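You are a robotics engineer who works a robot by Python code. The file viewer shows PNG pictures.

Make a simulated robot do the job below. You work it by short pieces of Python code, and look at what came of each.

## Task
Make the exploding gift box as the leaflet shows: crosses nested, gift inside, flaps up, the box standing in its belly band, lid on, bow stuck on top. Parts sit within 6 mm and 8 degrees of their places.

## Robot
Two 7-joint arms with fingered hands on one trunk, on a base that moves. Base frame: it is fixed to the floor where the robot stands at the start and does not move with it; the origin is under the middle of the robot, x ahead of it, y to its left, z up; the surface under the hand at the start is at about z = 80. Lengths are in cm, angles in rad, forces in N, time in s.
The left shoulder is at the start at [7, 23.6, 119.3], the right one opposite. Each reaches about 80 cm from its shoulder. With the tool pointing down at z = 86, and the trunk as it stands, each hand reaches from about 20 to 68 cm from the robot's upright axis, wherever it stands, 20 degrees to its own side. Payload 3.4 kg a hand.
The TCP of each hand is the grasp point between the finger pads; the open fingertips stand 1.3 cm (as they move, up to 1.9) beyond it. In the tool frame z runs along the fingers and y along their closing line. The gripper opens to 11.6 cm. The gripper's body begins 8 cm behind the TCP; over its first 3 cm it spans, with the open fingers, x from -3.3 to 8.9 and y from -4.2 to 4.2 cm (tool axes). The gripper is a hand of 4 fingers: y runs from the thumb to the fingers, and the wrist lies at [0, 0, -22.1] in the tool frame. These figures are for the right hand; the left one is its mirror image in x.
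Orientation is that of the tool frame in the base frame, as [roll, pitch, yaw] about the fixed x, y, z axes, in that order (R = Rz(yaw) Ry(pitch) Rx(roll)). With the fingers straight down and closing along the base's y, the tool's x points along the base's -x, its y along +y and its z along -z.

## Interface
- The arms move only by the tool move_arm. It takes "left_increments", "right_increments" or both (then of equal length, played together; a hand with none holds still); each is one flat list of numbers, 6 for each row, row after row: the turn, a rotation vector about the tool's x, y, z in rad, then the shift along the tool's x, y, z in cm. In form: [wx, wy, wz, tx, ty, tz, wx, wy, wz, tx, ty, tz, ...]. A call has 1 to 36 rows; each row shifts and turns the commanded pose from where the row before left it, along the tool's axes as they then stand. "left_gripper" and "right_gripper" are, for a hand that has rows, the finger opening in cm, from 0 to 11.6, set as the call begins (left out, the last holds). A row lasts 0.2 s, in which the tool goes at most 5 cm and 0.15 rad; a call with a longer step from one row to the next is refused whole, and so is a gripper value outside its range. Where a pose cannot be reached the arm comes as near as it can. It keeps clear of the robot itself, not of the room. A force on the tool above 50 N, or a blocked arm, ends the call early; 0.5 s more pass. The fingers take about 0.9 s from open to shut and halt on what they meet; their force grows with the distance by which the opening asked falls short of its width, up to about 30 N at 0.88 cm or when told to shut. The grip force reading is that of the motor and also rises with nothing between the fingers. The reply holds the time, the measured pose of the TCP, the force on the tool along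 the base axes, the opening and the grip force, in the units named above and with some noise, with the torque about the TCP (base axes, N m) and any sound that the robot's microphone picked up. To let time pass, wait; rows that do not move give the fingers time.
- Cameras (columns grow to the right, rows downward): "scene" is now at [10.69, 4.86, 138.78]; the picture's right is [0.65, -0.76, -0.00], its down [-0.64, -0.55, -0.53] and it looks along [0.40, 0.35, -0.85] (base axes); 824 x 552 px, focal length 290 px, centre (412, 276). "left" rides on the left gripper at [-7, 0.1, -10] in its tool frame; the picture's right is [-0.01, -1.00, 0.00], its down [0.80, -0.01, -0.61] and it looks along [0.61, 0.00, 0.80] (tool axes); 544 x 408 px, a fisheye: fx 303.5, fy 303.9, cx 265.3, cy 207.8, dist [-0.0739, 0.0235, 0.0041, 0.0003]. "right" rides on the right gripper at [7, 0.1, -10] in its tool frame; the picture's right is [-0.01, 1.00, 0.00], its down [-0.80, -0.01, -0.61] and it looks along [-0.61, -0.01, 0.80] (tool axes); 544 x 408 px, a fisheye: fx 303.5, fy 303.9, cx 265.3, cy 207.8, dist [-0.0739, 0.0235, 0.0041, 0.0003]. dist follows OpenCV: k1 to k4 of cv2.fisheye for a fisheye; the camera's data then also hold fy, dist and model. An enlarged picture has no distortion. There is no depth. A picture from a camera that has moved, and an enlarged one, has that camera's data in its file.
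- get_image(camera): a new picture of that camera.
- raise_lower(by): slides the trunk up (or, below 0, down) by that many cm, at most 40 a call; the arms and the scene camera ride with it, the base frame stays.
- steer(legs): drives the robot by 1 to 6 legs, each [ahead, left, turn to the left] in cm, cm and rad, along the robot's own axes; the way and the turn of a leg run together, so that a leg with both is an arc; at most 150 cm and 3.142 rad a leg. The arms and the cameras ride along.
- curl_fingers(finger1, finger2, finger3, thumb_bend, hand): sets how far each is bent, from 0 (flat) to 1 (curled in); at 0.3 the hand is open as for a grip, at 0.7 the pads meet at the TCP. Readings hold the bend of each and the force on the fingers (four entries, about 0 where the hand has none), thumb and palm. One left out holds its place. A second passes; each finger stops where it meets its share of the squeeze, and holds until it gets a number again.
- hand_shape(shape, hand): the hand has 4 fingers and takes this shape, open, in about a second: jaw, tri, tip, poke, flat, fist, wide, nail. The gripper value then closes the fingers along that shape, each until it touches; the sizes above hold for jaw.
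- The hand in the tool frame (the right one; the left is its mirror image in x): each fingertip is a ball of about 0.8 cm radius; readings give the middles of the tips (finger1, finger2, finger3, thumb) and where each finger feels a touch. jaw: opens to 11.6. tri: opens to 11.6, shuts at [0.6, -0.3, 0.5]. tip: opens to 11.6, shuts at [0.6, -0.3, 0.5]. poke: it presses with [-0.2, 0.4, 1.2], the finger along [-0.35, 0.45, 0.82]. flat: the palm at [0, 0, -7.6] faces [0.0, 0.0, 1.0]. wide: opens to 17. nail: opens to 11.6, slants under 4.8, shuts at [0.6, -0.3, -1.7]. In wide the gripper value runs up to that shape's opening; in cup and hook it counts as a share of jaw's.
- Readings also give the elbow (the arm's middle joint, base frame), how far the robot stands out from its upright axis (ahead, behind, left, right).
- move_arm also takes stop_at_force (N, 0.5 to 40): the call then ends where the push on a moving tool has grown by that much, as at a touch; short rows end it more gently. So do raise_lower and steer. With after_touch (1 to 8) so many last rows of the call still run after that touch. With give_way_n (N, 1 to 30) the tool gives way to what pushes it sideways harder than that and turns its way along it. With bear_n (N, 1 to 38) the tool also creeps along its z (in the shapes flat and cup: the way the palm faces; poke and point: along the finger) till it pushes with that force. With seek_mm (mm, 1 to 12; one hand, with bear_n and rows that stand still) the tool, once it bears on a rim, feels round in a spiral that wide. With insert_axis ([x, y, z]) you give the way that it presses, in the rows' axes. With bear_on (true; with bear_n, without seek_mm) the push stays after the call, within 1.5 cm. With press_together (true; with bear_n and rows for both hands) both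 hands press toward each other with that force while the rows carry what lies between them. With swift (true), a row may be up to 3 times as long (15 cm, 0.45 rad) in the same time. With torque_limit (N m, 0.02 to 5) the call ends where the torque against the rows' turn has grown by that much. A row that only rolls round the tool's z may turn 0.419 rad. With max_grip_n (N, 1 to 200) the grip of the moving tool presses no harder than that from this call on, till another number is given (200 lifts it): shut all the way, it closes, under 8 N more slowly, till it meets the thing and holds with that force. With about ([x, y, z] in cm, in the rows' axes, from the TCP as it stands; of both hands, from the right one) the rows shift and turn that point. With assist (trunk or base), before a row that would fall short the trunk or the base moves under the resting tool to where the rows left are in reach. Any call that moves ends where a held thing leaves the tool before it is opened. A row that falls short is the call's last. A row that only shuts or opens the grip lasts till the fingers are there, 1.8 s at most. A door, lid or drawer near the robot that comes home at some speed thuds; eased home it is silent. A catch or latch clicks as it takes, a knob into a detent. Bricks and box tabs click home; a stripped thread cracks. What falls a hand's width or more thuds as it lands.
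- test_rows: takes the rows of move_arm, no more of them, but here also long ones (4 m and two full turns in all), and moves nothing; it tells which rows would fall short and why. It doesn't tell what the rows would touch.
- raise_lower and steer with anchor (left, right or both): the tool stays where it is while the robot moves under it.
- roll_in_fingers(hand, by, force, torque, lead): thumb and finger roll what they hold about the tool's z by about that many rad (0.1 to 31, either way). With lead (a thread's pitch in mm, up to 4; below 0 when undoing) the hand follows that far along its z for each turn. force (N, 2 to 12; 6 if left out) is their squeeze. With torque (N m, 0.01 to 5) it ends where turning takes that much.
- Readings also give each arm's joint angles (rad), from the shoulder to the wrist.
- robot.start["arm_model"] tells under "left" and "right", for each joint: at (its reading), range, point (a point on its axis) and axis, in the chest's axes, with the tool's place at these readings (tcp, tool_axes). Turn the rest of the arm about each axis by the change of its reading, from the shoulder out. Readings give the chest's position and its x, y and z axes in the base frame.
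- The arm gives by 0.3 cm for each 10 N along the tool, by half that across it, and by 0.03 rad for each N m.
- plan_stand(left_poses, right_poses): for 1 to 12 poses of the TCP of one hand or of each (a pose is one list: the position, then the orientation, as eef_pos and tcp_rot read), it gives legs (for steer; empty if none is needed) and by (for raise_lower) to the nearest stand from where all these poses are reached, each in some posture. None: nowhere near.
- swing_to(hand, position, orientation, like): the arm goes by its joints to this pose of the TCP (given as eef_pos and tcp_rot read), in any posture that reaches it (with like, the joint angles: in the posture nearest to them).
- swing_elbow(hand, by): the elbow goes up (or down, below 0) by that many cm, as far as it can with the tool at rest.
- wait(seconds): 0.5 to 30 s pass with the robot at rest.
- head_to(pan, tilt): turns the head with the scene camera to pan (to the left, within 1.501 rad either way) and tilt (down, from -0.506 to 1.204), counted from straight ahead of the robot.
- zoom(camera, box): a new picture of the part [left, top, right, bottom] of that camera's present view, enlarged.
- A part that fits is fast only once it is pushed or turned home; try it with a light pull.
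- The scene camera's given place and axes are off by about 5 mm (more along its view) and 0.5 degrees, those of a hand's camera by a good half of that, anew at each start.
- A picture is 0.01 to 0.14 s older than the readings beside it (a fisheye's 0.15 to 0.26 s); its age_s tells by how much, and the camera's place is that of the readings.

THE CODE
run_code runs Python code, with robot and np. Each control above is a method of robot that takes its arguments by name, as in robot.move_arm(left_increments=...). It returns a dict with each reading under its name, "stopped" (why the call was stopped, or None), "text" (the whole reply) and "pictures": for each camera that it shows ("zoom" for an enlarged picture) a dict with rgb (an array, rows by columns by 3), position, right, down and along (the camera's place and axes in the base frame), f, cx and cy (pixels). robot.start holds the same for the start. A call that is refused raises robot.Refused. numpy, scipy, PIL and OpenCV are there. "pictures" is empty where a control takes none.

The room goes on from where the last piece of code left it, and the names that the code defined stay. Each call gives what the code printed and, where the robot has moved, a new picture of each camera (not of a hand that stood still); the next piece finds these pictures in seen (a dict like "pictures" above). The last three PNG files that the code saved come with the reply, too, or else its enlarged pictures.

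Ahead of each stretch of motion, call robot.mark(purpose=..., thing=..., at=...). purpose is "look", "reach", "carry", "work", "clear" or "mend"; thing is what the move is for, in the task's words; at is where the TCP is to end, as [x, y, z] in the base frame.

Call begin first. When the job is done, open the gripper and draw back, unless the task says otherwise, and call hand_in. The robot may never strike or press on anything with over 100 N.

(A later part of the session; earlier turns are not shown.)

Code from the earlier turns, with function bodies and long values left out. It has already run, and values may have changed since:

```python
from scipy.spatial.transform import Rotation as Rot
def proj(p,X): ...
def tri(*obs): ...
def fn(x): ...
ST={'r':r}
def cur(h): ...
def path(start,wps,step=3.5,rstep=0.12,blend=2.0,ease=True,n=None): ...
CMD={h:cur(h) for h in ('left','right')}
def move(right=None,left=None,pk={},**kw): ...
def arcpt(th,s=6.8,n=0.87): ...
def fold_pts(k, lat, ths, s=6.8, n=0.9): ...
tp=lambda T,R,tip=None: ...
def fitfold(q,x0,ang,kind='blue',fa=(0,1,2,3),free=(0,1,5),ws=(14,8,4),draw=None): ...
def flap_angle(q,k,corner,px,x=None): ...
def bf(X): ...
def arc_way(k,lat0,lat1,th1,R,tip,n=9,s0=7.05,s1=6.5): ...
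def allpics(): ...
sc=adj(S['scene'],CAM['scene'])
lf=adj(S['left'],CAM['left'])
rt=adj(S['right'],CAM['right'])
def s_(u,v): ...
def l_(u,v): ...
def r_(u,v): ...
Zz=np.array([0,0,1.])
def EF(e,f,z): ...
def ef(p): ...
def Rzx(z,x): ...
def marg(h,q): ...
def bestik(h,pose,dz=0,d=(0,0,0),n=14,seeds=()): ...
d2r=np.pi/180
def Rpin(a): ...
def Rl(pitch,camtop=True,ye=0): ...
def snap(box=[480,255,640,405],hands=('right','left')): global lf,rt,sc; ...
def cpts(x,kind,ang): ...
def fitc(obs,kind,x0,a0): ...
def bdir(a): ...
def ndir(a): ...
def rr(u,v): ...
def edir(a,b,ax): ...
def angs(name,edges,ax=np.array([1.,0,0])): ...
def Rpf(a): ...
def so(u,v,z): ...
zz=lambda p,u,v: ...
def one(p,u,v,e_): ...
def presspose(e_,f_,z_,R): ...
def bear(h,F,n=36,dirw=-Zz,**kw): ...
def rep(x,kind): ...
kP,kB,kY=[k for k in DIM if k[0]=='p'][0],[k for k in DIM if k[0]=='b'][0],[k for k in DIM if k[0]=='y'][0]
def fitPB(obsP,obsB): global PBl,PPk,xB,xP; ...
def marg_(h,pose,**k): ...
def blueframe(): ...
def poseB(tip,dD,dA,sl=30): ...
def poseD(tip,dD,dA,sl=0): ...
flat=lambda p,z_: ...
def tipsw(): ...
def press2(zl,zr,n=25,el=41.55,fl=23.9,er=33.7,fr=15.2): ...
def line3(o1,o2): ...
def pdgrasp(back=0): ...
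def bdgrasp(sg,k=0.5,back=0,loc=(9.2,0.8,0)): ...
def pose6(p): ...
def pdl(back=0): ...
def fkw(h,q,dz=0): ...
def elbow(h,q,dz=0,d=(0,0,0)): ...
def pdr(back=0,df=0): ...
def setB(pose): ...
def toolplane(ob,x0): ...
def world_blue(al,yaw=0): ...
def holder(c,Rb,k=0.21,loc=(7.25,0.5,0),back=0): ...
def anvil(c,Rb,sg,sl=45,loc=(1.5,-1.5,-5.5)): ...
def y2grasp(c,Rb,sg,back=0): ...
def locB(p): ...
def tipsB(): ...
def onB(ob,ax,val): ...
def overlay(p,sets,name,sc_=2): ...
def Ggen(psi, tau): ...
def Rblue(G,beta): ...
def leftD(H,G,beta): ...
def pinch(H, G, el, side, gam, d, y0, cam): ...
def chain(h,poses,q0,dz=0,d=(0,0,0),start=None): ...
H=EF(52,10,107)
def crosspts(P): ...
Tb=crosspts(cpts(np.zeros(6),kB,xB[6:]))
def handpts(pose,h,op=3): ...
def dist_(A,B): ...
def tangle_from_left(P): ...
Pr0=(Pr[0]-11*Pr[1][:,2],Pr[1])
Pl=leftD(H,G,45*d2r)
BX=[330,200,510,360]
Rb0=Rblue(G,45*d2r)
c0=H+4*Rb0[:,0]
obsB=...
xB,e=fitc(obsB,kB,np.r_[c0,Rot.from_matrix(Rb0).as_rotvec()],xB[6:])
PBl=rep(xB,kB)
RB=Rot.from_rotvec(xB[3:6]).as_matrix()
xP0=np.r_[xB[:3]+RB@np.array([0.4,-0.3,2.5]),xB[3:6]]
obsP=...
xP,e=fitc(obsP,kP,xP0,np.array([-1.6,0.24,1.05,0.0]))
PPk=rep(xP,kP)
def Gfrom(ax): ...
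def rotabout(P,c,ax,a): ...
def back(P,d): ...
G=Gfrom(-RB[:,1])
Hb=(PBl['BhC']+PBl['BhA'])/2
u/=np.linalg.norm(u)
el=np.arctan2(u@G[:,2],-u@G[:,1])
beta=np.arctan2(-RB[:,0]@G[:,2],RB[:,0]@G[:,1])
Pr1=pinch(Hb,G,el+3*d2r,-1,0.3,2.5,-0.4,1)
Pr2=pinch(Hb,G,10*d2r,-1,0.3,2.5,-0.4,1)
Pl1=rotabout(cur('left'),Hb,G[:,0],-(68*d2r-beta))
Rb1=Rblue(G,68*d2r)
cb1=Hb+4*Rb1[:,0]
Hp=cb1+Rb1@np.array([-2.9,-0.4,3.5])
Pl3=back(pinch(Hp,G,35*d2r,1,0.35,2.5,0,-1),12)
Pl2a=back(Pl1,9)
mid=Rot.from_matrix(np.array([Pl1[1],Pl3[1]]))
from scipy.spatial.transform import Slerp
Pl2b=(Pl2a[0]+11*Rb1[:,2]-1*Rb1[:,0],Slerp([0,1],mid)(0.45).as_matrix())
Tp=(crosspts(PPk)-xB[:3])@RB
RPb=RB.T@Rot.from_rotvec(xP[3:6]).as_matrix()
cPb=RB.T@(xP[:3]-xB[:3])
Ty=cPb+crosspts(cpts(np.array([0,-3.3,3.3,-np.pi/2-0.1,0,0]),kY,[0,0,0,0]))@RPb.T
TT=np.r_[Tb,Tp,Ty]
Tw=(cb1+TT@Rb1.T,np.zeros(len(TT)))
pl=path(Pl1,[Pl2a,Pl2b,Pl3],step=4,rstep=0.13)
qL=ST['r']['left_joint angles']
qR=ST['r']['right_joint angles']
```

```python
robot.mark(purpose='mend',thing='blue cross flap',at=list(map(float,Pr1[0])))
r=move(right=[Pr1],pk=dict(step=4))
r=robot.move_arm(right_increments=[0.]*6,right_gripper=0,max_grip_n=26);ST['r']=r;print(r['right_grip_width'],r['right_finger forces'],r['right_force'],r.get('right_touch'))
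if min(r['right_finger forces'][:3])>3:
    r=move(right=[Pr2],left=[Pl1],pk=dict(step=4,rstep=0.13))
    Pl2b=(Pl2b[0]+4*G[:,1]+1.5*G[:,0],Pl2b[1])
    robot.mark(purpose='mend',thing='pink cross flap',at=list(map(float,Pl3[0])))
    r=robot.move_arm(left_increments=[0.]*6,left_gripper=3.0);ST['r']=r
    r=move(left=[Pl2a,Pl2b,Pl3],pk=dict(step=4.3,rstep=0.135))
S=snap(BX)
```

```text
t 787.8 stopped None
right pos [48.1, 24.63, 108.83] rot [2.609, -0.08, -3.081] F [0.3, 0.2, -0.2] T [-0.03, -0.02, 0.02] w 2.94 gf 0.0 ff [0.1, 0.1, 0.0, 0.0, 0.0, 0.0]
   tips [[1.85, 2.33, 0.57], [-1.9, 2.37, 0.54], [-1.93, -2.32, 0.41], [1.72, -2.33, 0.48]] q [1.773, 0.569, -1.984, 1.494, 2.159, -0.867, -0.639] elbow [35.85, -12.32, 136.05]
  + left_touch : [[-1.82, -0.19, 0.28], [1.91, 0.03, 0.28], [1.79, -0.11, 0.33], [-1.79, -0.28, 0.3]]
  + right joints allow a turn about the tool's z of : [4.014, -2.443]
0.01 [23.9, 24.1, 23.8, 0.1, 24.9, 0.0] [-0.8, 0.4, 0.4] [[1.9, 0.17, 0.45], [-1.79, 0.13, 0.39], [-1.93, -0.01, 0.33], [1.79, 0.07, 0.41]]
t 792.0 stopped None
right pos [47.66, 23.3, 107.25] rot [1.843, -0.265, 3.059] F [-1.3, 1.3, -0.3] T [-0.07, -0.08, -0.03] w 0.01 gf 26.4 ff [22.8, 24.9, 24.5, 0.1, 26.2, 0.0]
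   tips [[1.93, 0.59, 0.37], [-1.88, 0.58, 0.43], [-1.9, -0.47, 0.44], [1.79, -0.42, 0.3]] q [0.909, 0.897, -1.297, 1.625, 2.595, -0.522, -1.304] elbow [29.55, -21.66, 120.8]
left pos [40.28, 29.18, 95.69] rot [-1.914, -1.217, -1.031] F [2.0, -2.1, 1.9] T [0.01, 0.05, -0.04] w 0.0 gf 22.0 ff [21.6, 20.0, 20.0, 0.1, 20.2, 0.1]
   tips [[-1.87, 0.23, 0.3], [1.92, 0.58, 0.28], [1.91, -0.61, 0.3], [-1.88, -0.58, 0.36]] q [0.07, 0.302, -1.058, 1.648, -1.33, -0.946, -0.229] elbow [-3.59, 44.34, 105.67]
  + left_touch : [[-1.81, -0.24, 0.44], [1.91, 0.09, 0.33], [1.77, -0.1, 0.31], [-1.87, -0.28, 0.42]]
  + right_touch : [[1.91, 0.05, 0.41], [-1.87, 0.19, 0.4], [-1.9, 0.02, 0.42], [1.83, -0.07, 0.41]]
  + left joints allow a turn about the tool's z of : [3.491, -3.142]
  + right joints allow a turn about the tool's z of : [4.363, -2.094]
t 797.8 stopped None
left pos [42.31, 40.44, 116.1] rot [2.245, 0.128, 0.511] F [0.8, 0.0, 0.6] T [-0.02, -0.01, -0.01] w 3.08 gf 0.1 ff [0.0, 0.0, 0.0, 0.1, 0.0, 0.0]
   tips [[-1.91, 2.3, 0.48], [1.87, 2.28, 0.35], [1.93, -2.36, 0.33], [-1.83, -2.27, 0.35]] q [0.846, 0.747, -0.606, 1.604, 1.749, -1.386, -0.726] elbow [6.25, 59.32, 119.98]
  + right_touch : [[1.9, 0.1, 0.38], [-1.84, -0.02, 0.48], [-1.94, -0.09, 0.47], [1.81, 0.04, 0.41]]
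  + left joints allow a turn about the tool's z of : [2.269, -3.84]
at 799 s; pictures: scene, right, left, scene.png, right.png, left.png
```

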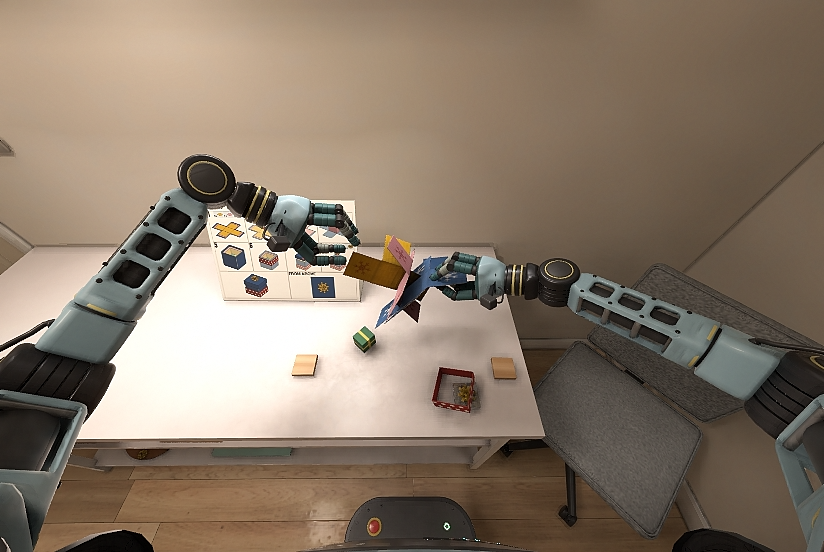

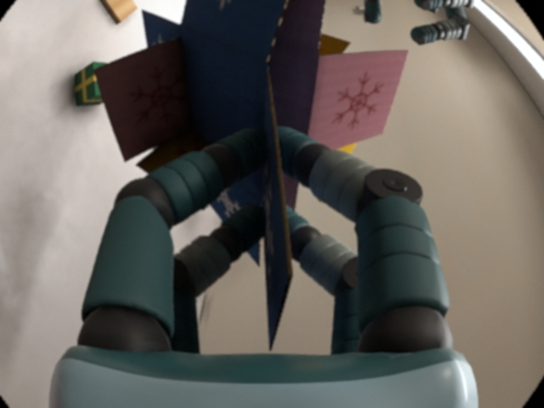

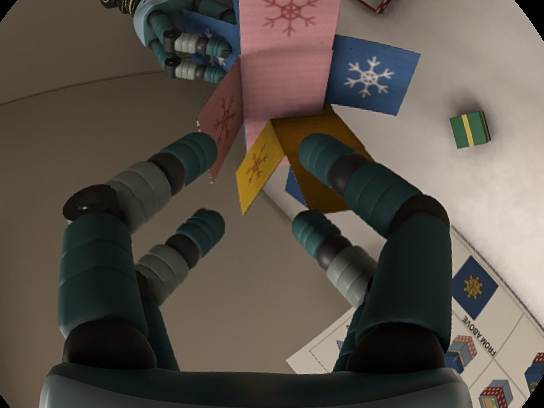

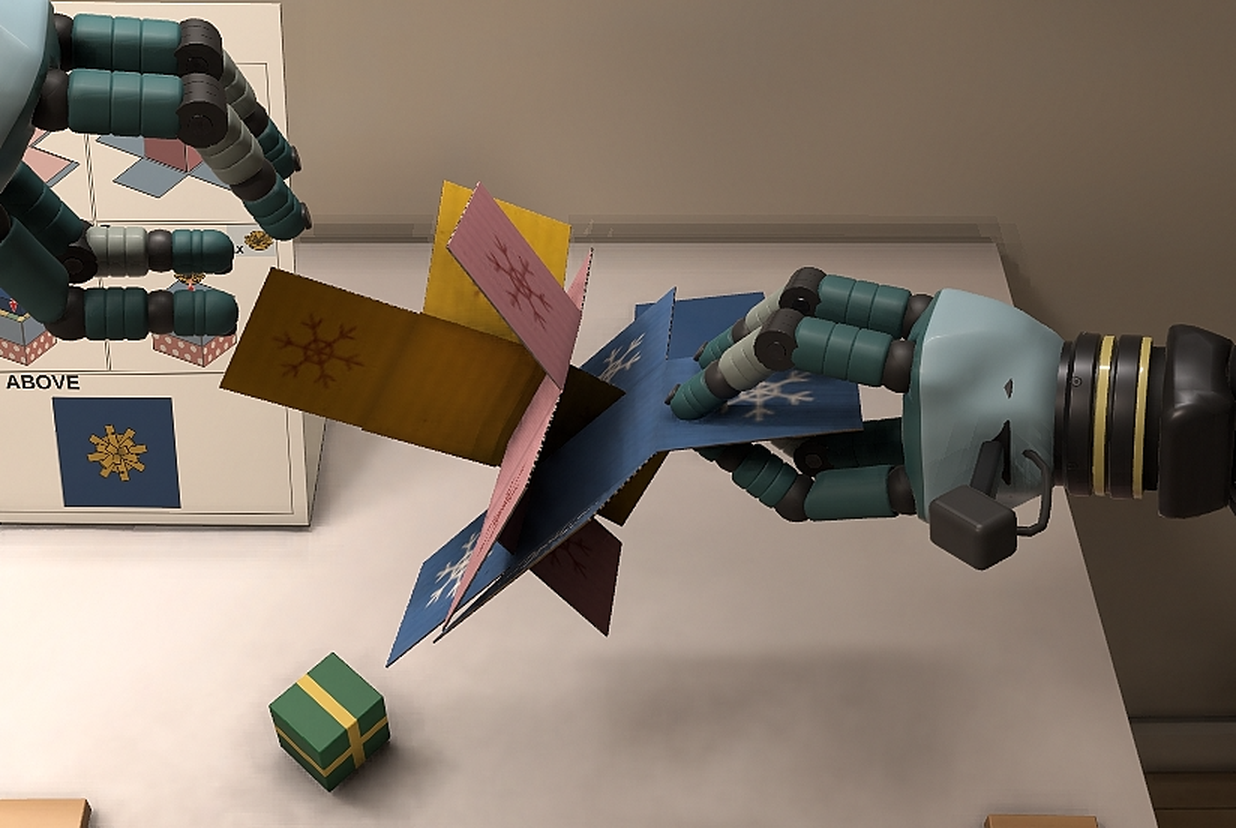

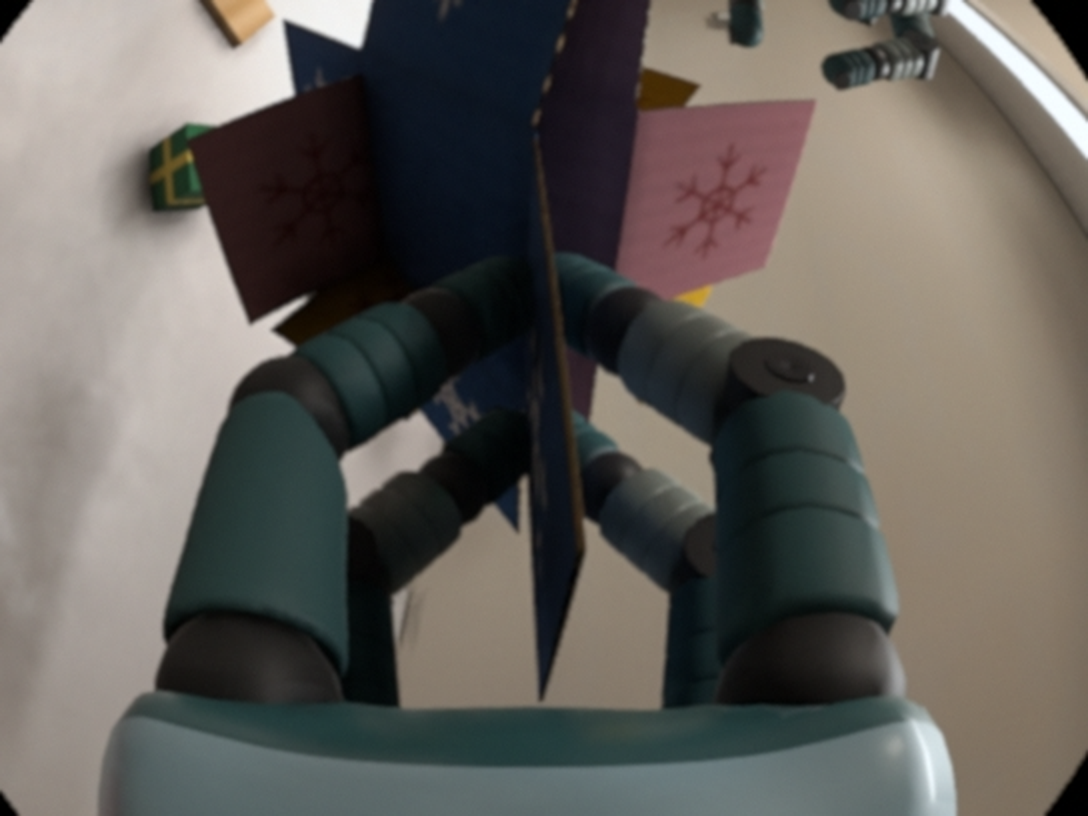

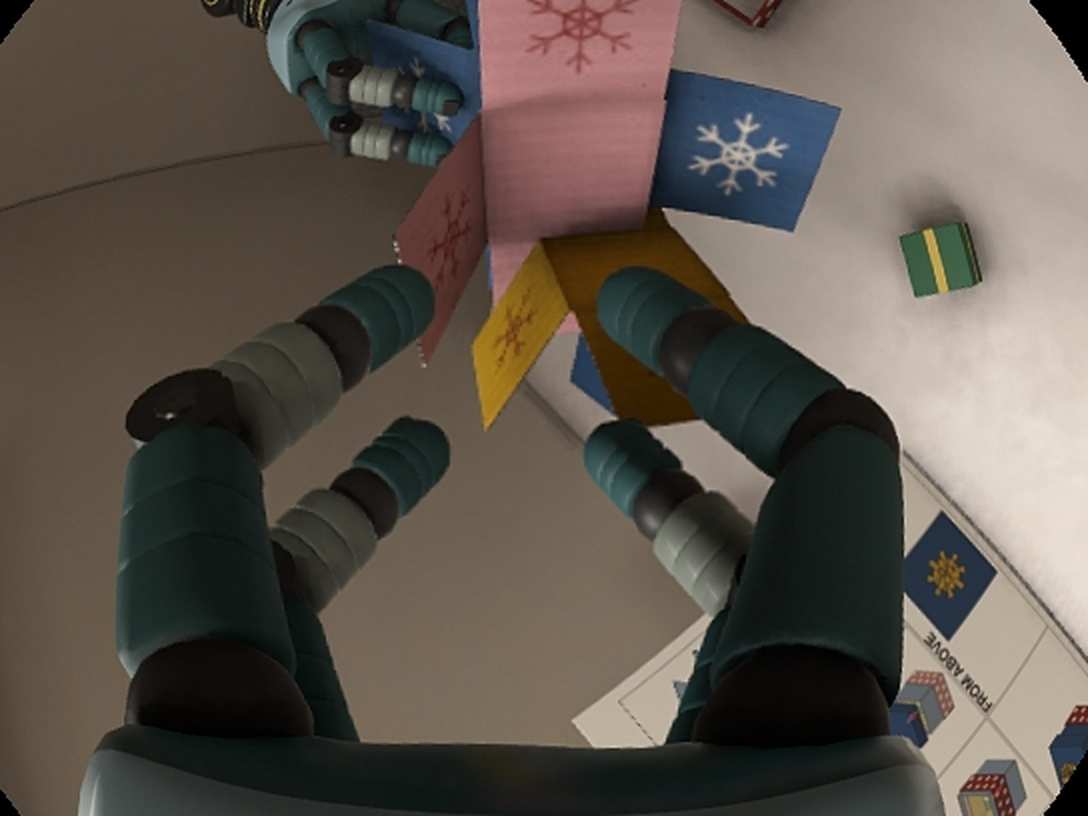

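```python
obsB={'BtA':[s_(862,431),r_(584,550)],'BtC':[r_(541,700),l_(367,20)][:1],'BhA':[s_(660,451),r_(536,135)],'AtD':[s_(435,641)],'CtB':[s_(676,288),r_(518,532)],'DtC':[s_(424,562),l_(793,231)],'DtA':[s_(387,666),l_(841,107),r_(284,20)],'DhA':[l_(672,70)]}
xB,e=fitc(obsB,kB,xB[:6],np.array([0,0.28,-0.6,0]));print(np.abs(e).max(1));PBl=rep(xB,kB)
RB=Rot.from_rotvec(xB[3:6]).as_matrix()
obsP={'DtA':[s_(608,635),r_(189,142)],'DtC':[s_(622,541),r_(251,323)],'BtA':[s_(447,247),r_(815,100),l_(393,240)],'BtC':[s_(479,182),r_(765,265),l_(424,366)],'BhA':[s_(561,389),r_(637,112),l_(480,115)],'BhC':[l_(487,245)],'AtD':[s_(443,630)],'CtB':[s_(592,249)]}
xP,e=fitc(obsP,kP,xP[:6],xP[6:]);print(np.abs(e).max(1));PPk=rep(xP,kP)
print({k:(RB.T@(PPk[k]-xB[:3])).round(2).tolist() for k in ('DhA','DhC','BhA','BhC','BtA','BtC')})
RP=Rot.from_rotvec(xP[3:6]).as_matrix()
xY0=np.r_[xP[:3]+RP@np.array([0,-3.3,3.3]),Rot.from_matrix(RP@Rot.from_rotvec([-np.pi/2,0,0]).as_matrix().T).as_rotvec()]
print(Rot.from_rotvec(xY0[3:]).as_matrix().T@RP)
for nm,ob in {'YB tip far':[s_(443,180),l_(485,430)],'YB tip near':[s_(572,226),l_(470,350)],'YB h far':[s_(423,314),l_(570,310)],'YA tipB':[s_(272,268)],'Y2tipB':[s_(669,452)],'Y2tipD':[s_(623,525),r_(272,330)]}.items():
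    if len(ob)>1:
        X,e=tri(*ob);print(nm,(RP.T@(X-xP[:3])).round(2),e)
print('right in B',RB.T@(cur('right')[0]-xB[:3]))
overlay(lf,[(PBl,'cyan'),(PPk,'magenta')],'a.png')
```

```text
[0.05 0.05 0.04 0.15 0.12 0.04 0.07 0.09 0.13 0.04 0.1  0.09 0.05 0.17]
blue c [ 51.72  11.85 104.33] n [0.34 0.69 0.64] D [-0.16  0.71 -0.68] ang DABC [ -3.  18. -34.  -0.]
   {'DhC': [54.7, 14.2, 100.2], 'DhA': [47.5, 15.2, 103.0], 'BhC': [55.9, 8.5, 105.7], 'BhA': [48.8, 9.5, 108.4], 'DtC': [53.3, 19.5, 94.7], 'DtA': [46.1, 20.5, 97.5], 'CtD': [62.0, 13.0, 97.5], 'CtB': [63.2, 7.5, 102.8]}
[0.05 0.04 0.09 0.11 0.02 0.15 0.14 0.03 0.1  0.16 0.07 0.21 0.07 0.08 0.01 0.03]
pink c [ 52.96  14.2  105.61] n [0.27 0.89 0.37] D [-0.27  0.44 -0.86] ang DABC [-72.   3.  63.   2.]
   {'DhC': [55.2, 15.3, 101.3], 'DhA': [48.8, 16.2, 103.8], 'BhC': [57.2, 12.2, 107.5], 'BhA': [50.7, 13.1, 109.9], 'DtC': [52.8, 10.3, 96.9], 'DtA': [46.4, 11.2, 99.4], 'CtD': [62.0, 14.5, 98.9], 'CtB': [63.8, 11.4, 104.9]}
{'DhA': [3.99, 3.12, 1.65], 'DhC': [3.99, -3.87, 1.65], 'BhA': [-2.78, 3.12, 4.07], 'BhC': [-2.79, -3.87, 4.07], 'BtA': [-3.72, 3.12, 11.1], 'BtC': [-3.72, -3.87, 11.1]}
[[ 1. -0. -0.]
 [ 0.  0.  1.]
 [ 0. -1.  0.]]
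YB tip far [-4.98 -6.37  7.67] [0.03, 0.03]
YB tip near [-4.94 -8.72  1.76] [0.1, 0.1]
YB h far [-1.35 -1.52  5.97] [0.03, 0.03]
Y2tipD [ 5.07 -3.6  -6.41] [0.08, 0.08]
right in B [-5.64 -0.48 -1.16]
at 799 s; pictures: a.png
```

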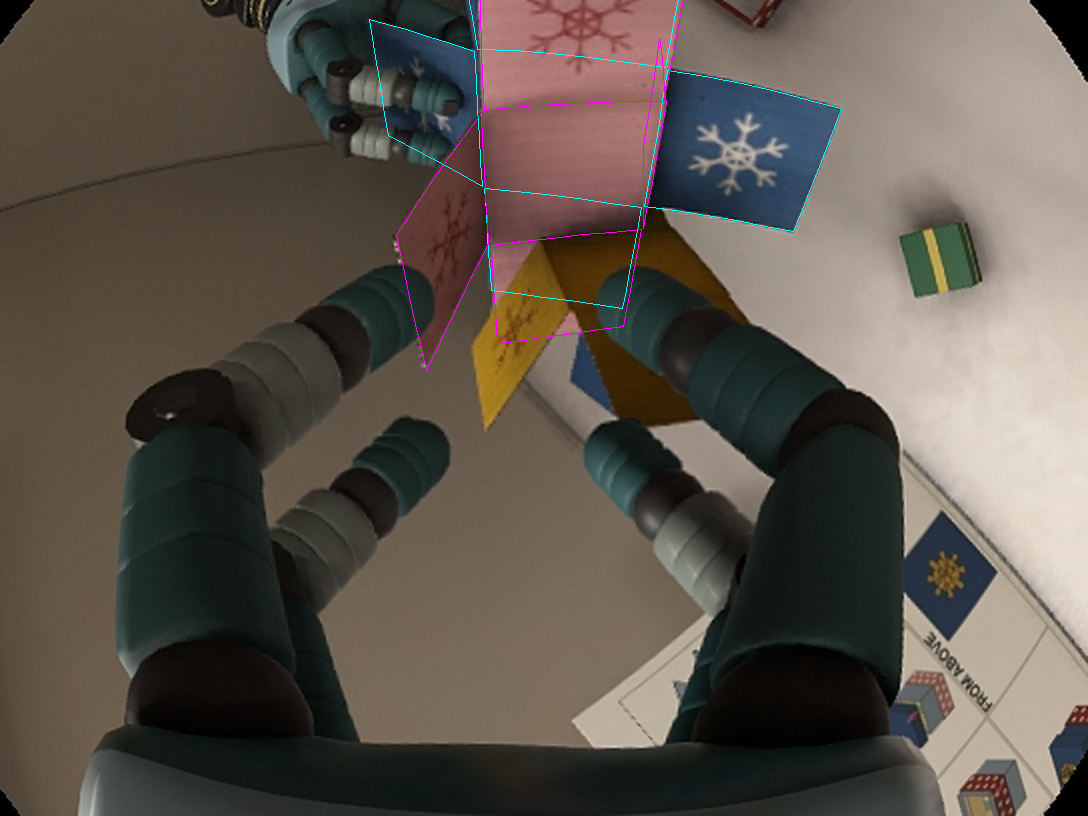

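```python
G=Gfrom(-RB[:,1]);Hb=(PBl['BhC']+PBl['BhA'])/2;Hp=(PPk['BhC']+PPk['BhA'])/2
u=(PPk['BtC']+PPk['BtA'])/2-Hp;u/=np.linalg.norm(u);elp=np.arctan2(u@G[:,2],u@G[:,1]);print(elp/d2r,(G.T@(Hp-Hb)).round(2))
P4=pinch(Hp,G,elp-4*d2r,1,0.3,2.4,0.2,-1);P4a=back(P4,7.5)
P4a=(P4a[0]+0.4*G[:,2],P4a[1])
robot.mark(purpose='mend',thing='pink cross flap',at=list(map(float,P4[0])))
r=move(left=[P4a,P4],pk=dict(step=3.2,blend=1.0),left_gripper=2.6)
r=robot.move_arm(left_increments=[0.]*6,left_gripper=0,max_grip_n=26);ST['r']=r;print(r['left_grip_width'],r['left_finger forces'],r['left_force'],r.get('left_touch'))
if min(r['left_finger forces'][:3])>3:
    off=(Hp-Hb)@G[:,0]
    P5=pinch(Hb+8.5*G[:,1]+off*G[:,0],G,12*d2r,1,0.3,2.4,0.2,-1)
    Pr3=(CMD['right'][0]-3.8*G[:,1],CMD['right'][1])
    robot.mark(purpose='mend',thing='linked crosses',at=list(map(float,P5[0])))
    r=move(left=[P5],right=[Pr3],pk=dict(n=10,ease=False),stop_at_force=35)
S=snap(BX)
```

```text
50.69059993359142 [0.38 3.8  1.91]
t 801.0 stopped None
left pos [46.89, 31.05, 110.4] rot [2.432, 0.143, 0.392] F [0.1, -0.8, 0.0] T [0.02, 0.02, -0.01] w 2.51 gf 0.0 ff [0.0, 0.0, 0.0, 0.1, 0.0, 0.1]
   tips [[-1.84, 2.05, 0.5], [1.92, 2.1, 0.54], [1.89, -2.07, 0.44], [-1.86, -2.11, 0.5]] q [1.026, 0.398, -0.848, 1.309, 1.536, -1.44, -0.75] elbow [14.48, 52.54, 120.24]
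  + right_touch : [[1.93, 0.13, 0.39], [-1.76, -0.01, 0.47], [-1.89, -0.13, 0.4], [1.85, -0.05, 0.37]]
  + left joints allow a turn about the tool's z of : [2.094, -3.665]
0.0 [24.1, 23.5, 22.3, 0.1, 25.0, 0.0] [-0.1, -1.0, -0.3] [[-1.86, 0.1, 0.42], [1.92, 0.12, 0.36], [1.89, -0.01, 0.24], [-1.87, 0.01, 0.28]]
t 806.1 stopped None
right pos [48.2, 20.51, 107.4] rot [1.838, -0.273, 3.068] F [-3.2, 22.1, 0.3] T [0.03, 0.04, 0.0] w 0.01 gf 25.5 ff [22.9, 22.4, 21.7, 0.1, 21.3, 0.0]
   tips [[1.93, 0.59, 0.37], [-1.88, 0.58, 0.43], [-1.9, -0.47, 0.44], [1.96, -0.38, 0.43]] q [0.74, 0.935, -1.073, 1.637, 2.47, -0.635, -1.236] elbow [27.68, -23.27, 119.78]
left pos [45.03, 35.32, 107.33] rot [1.87, 0.286, 0.48] F [4.0, -21.7, 0.9] T [-0.05, -0.01, -0.09] w 0.0 gf 25.9 ff [23.0, 21.8, 20.3, 0.0, 22.7, 0.0]
   tips [[-1.91, 0.61, 0.46], [1.88, 0.57, 0.4], [1.9, -0.5, 0.4], [-1.9, -0.4, 0.31]] q [0.585, 0.52, -0.543, 1.347, 1.92, -1.194, -1.052] elbow [6.15, 53.99, 113.33]
  + left_touch : [[-1.87, 0.04, 0.57], [1.82, 0.16, 0.42], [1.91, -0.01, 0.23], [-1.93, 0.03, 0.37]]
  + right_touch : [[1.93, 0.24, 0.36], [-1.76, 0.03, 0.39], [-1.96, -0.12, 0.41], [1.79, -0.01, 0.25]]
  + left joints allow a turn about the tool's z of : [1.92, -4.363]
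  + right joints allow a turn about the tool's z of : [4.363, -1.92]
at 807 s; pictures: scene, right, left, scene.png, right.png, left.png
```

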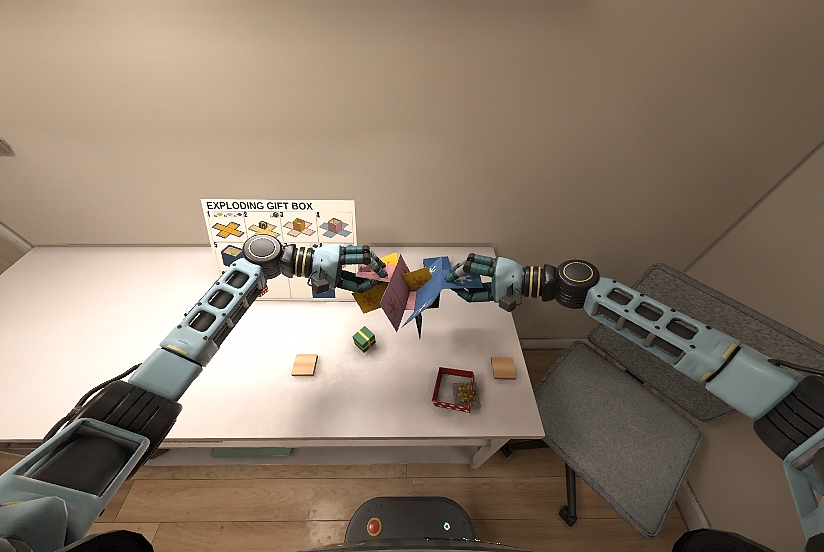

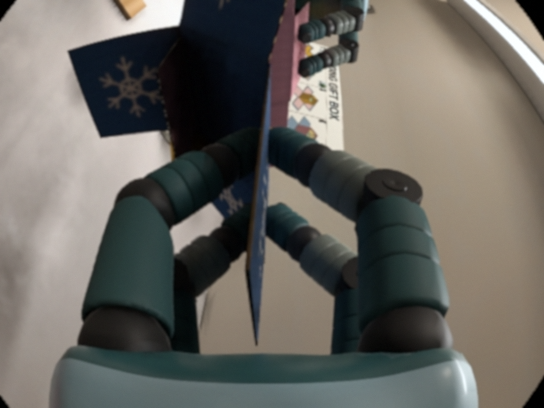

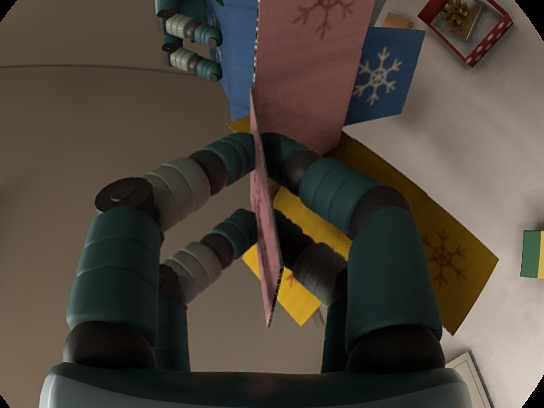

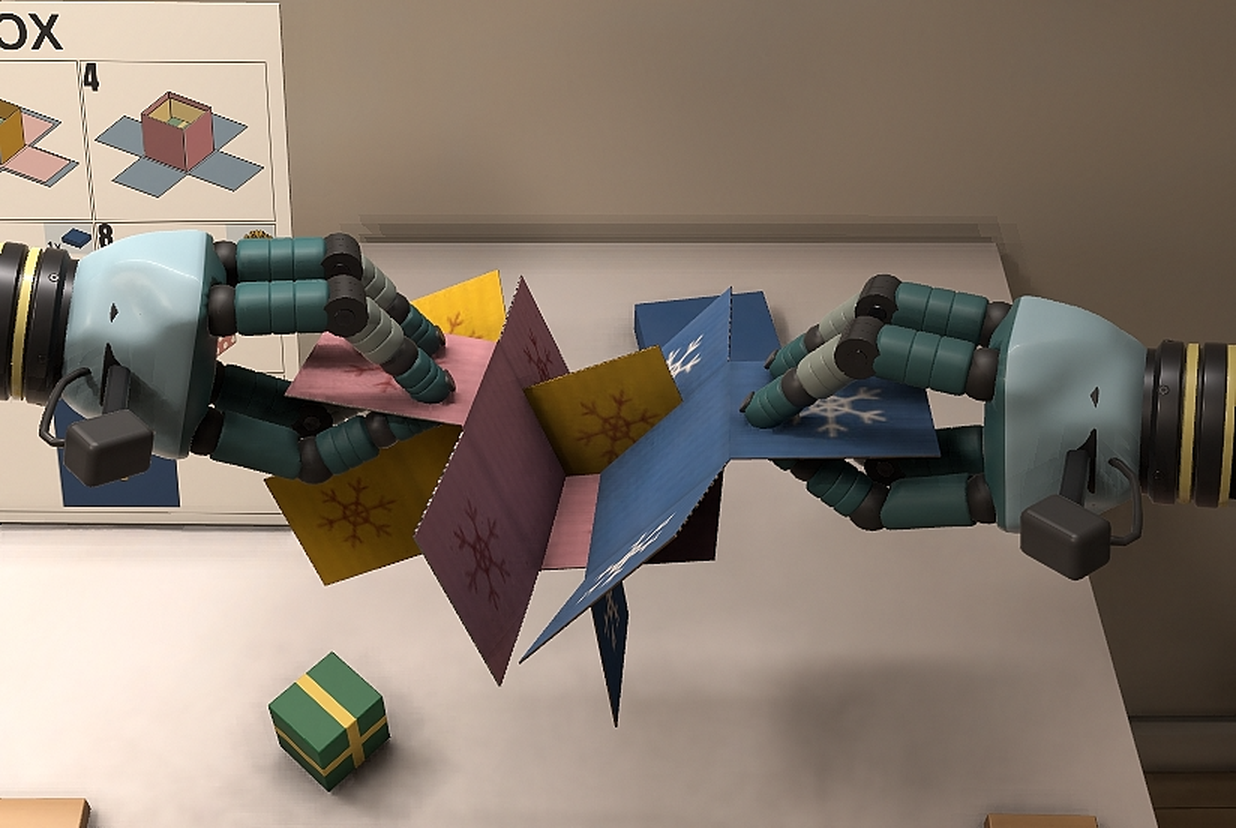

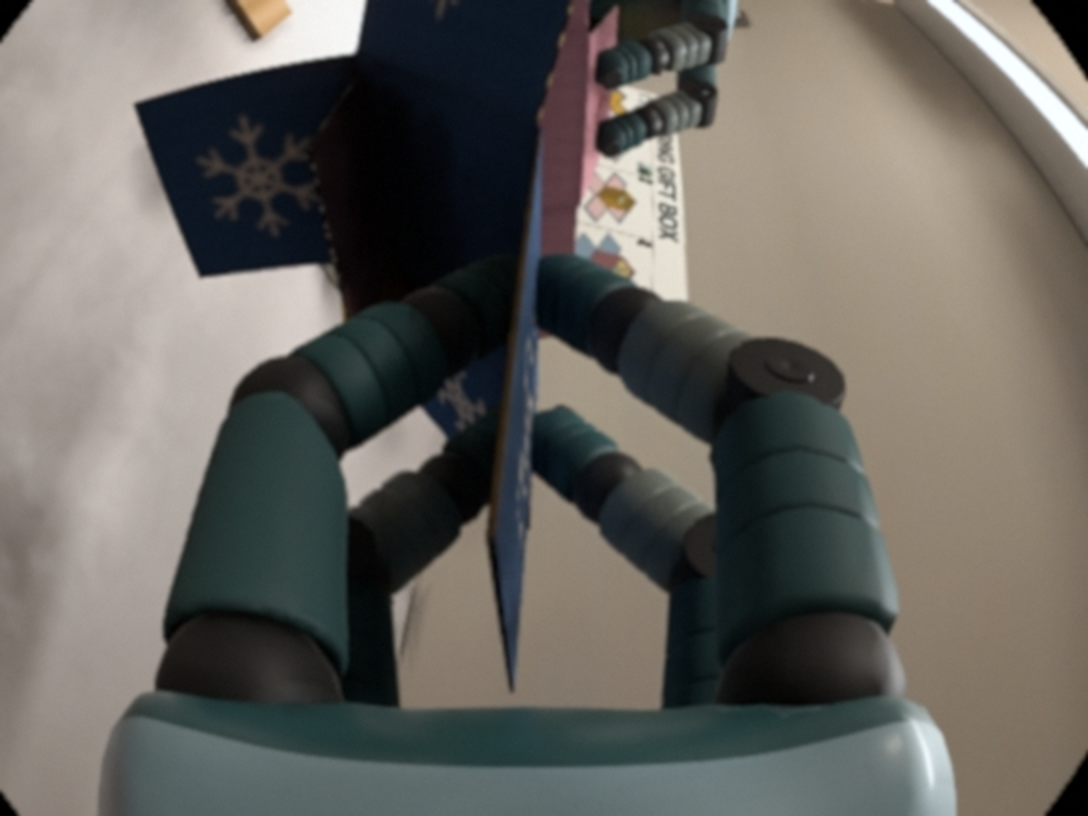

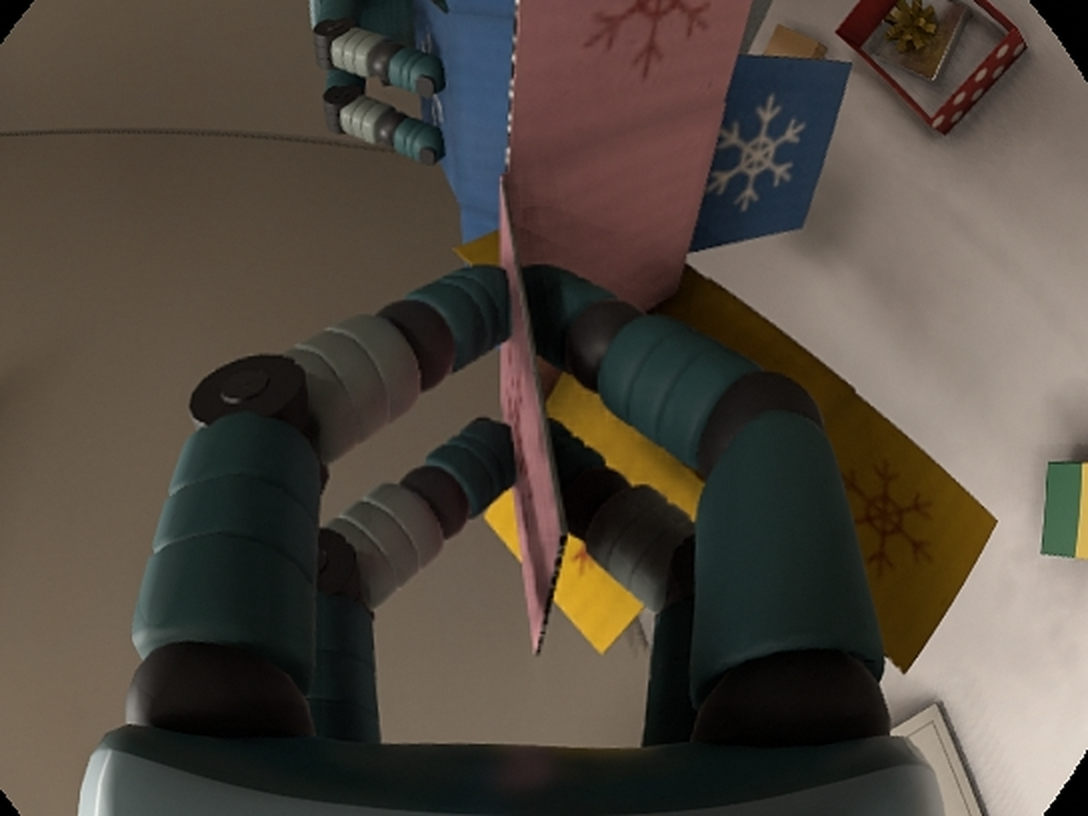

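```python
P6=(CMD['left'][0]+6.5*G[:,1],CMD['left'][1]);Pr4=(CMD['right'][0]-6.5*G[:,1],CMD['right'][1])
robot.mark(purpose='mend',thing='linked crosses',at=list(map(float,P6[0])))
r=move(left=[P6],right=[Pr4],pk=dict(n=13,ease=False),stop_at_force=36)
S=snap(BX)
```

```text
t 810.8 stopped None
right pos [49.42, 13.11, 107.41] rot [1.841, -0.27, 3.059] F [0.4, 0.0, 1.0] T [0.03, 0.0, 0.02] w 0.01 gf 25.9 ff [0.0, 0.1, 0.1, 0.0, 0.0, 0.0]
   tips [[1.84, 0.64, 0.45], [-1.78, 0.31, 0.38], [-1.94, -0.21, 0.22], [1.93, 0.19, 0.01]] q [0.602, 1.054, -0.902, 1.599, 2.536, -0.803, -1.323] elbow [25.39, -26.17, 120.45]
left pos [43.76, 42.48, 107.46] rot [1.876, 0.283, 0.493] F [0.3, -0.2, -0.5] T [-0.03, 0.0, 0.0] w 0.0 gf 25.8 ff [24.5, 23.4, 23.1, 0.1, 24.8, 0.1]
   tips [[-1.91, 0.61, 0.46], [1.9, 0.48, 0.47], [1.9, -0.5, 0.4], [-1.9, -0.4, 0.31]] q [0.6, 0.595, -0.459, 1.23, 1.986, -1.337, -1.145] elbow [5.01, 55.83, 114.29]
  + left_touch : [[-1.84, 0.22, 0.4], [1.77, 0.08, 0.42], [1.88, 0.01, 0.3], [-1.96, 0.08, 0.28]]
  + left joints allow a turn about the tool's z of : [1.92, -4.363]
  + right joints allow a turn about the tool's z of : [4.538, -1.92]
at 812 s; pictures: scene, right, left, scene.png, right.png, left.png
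```

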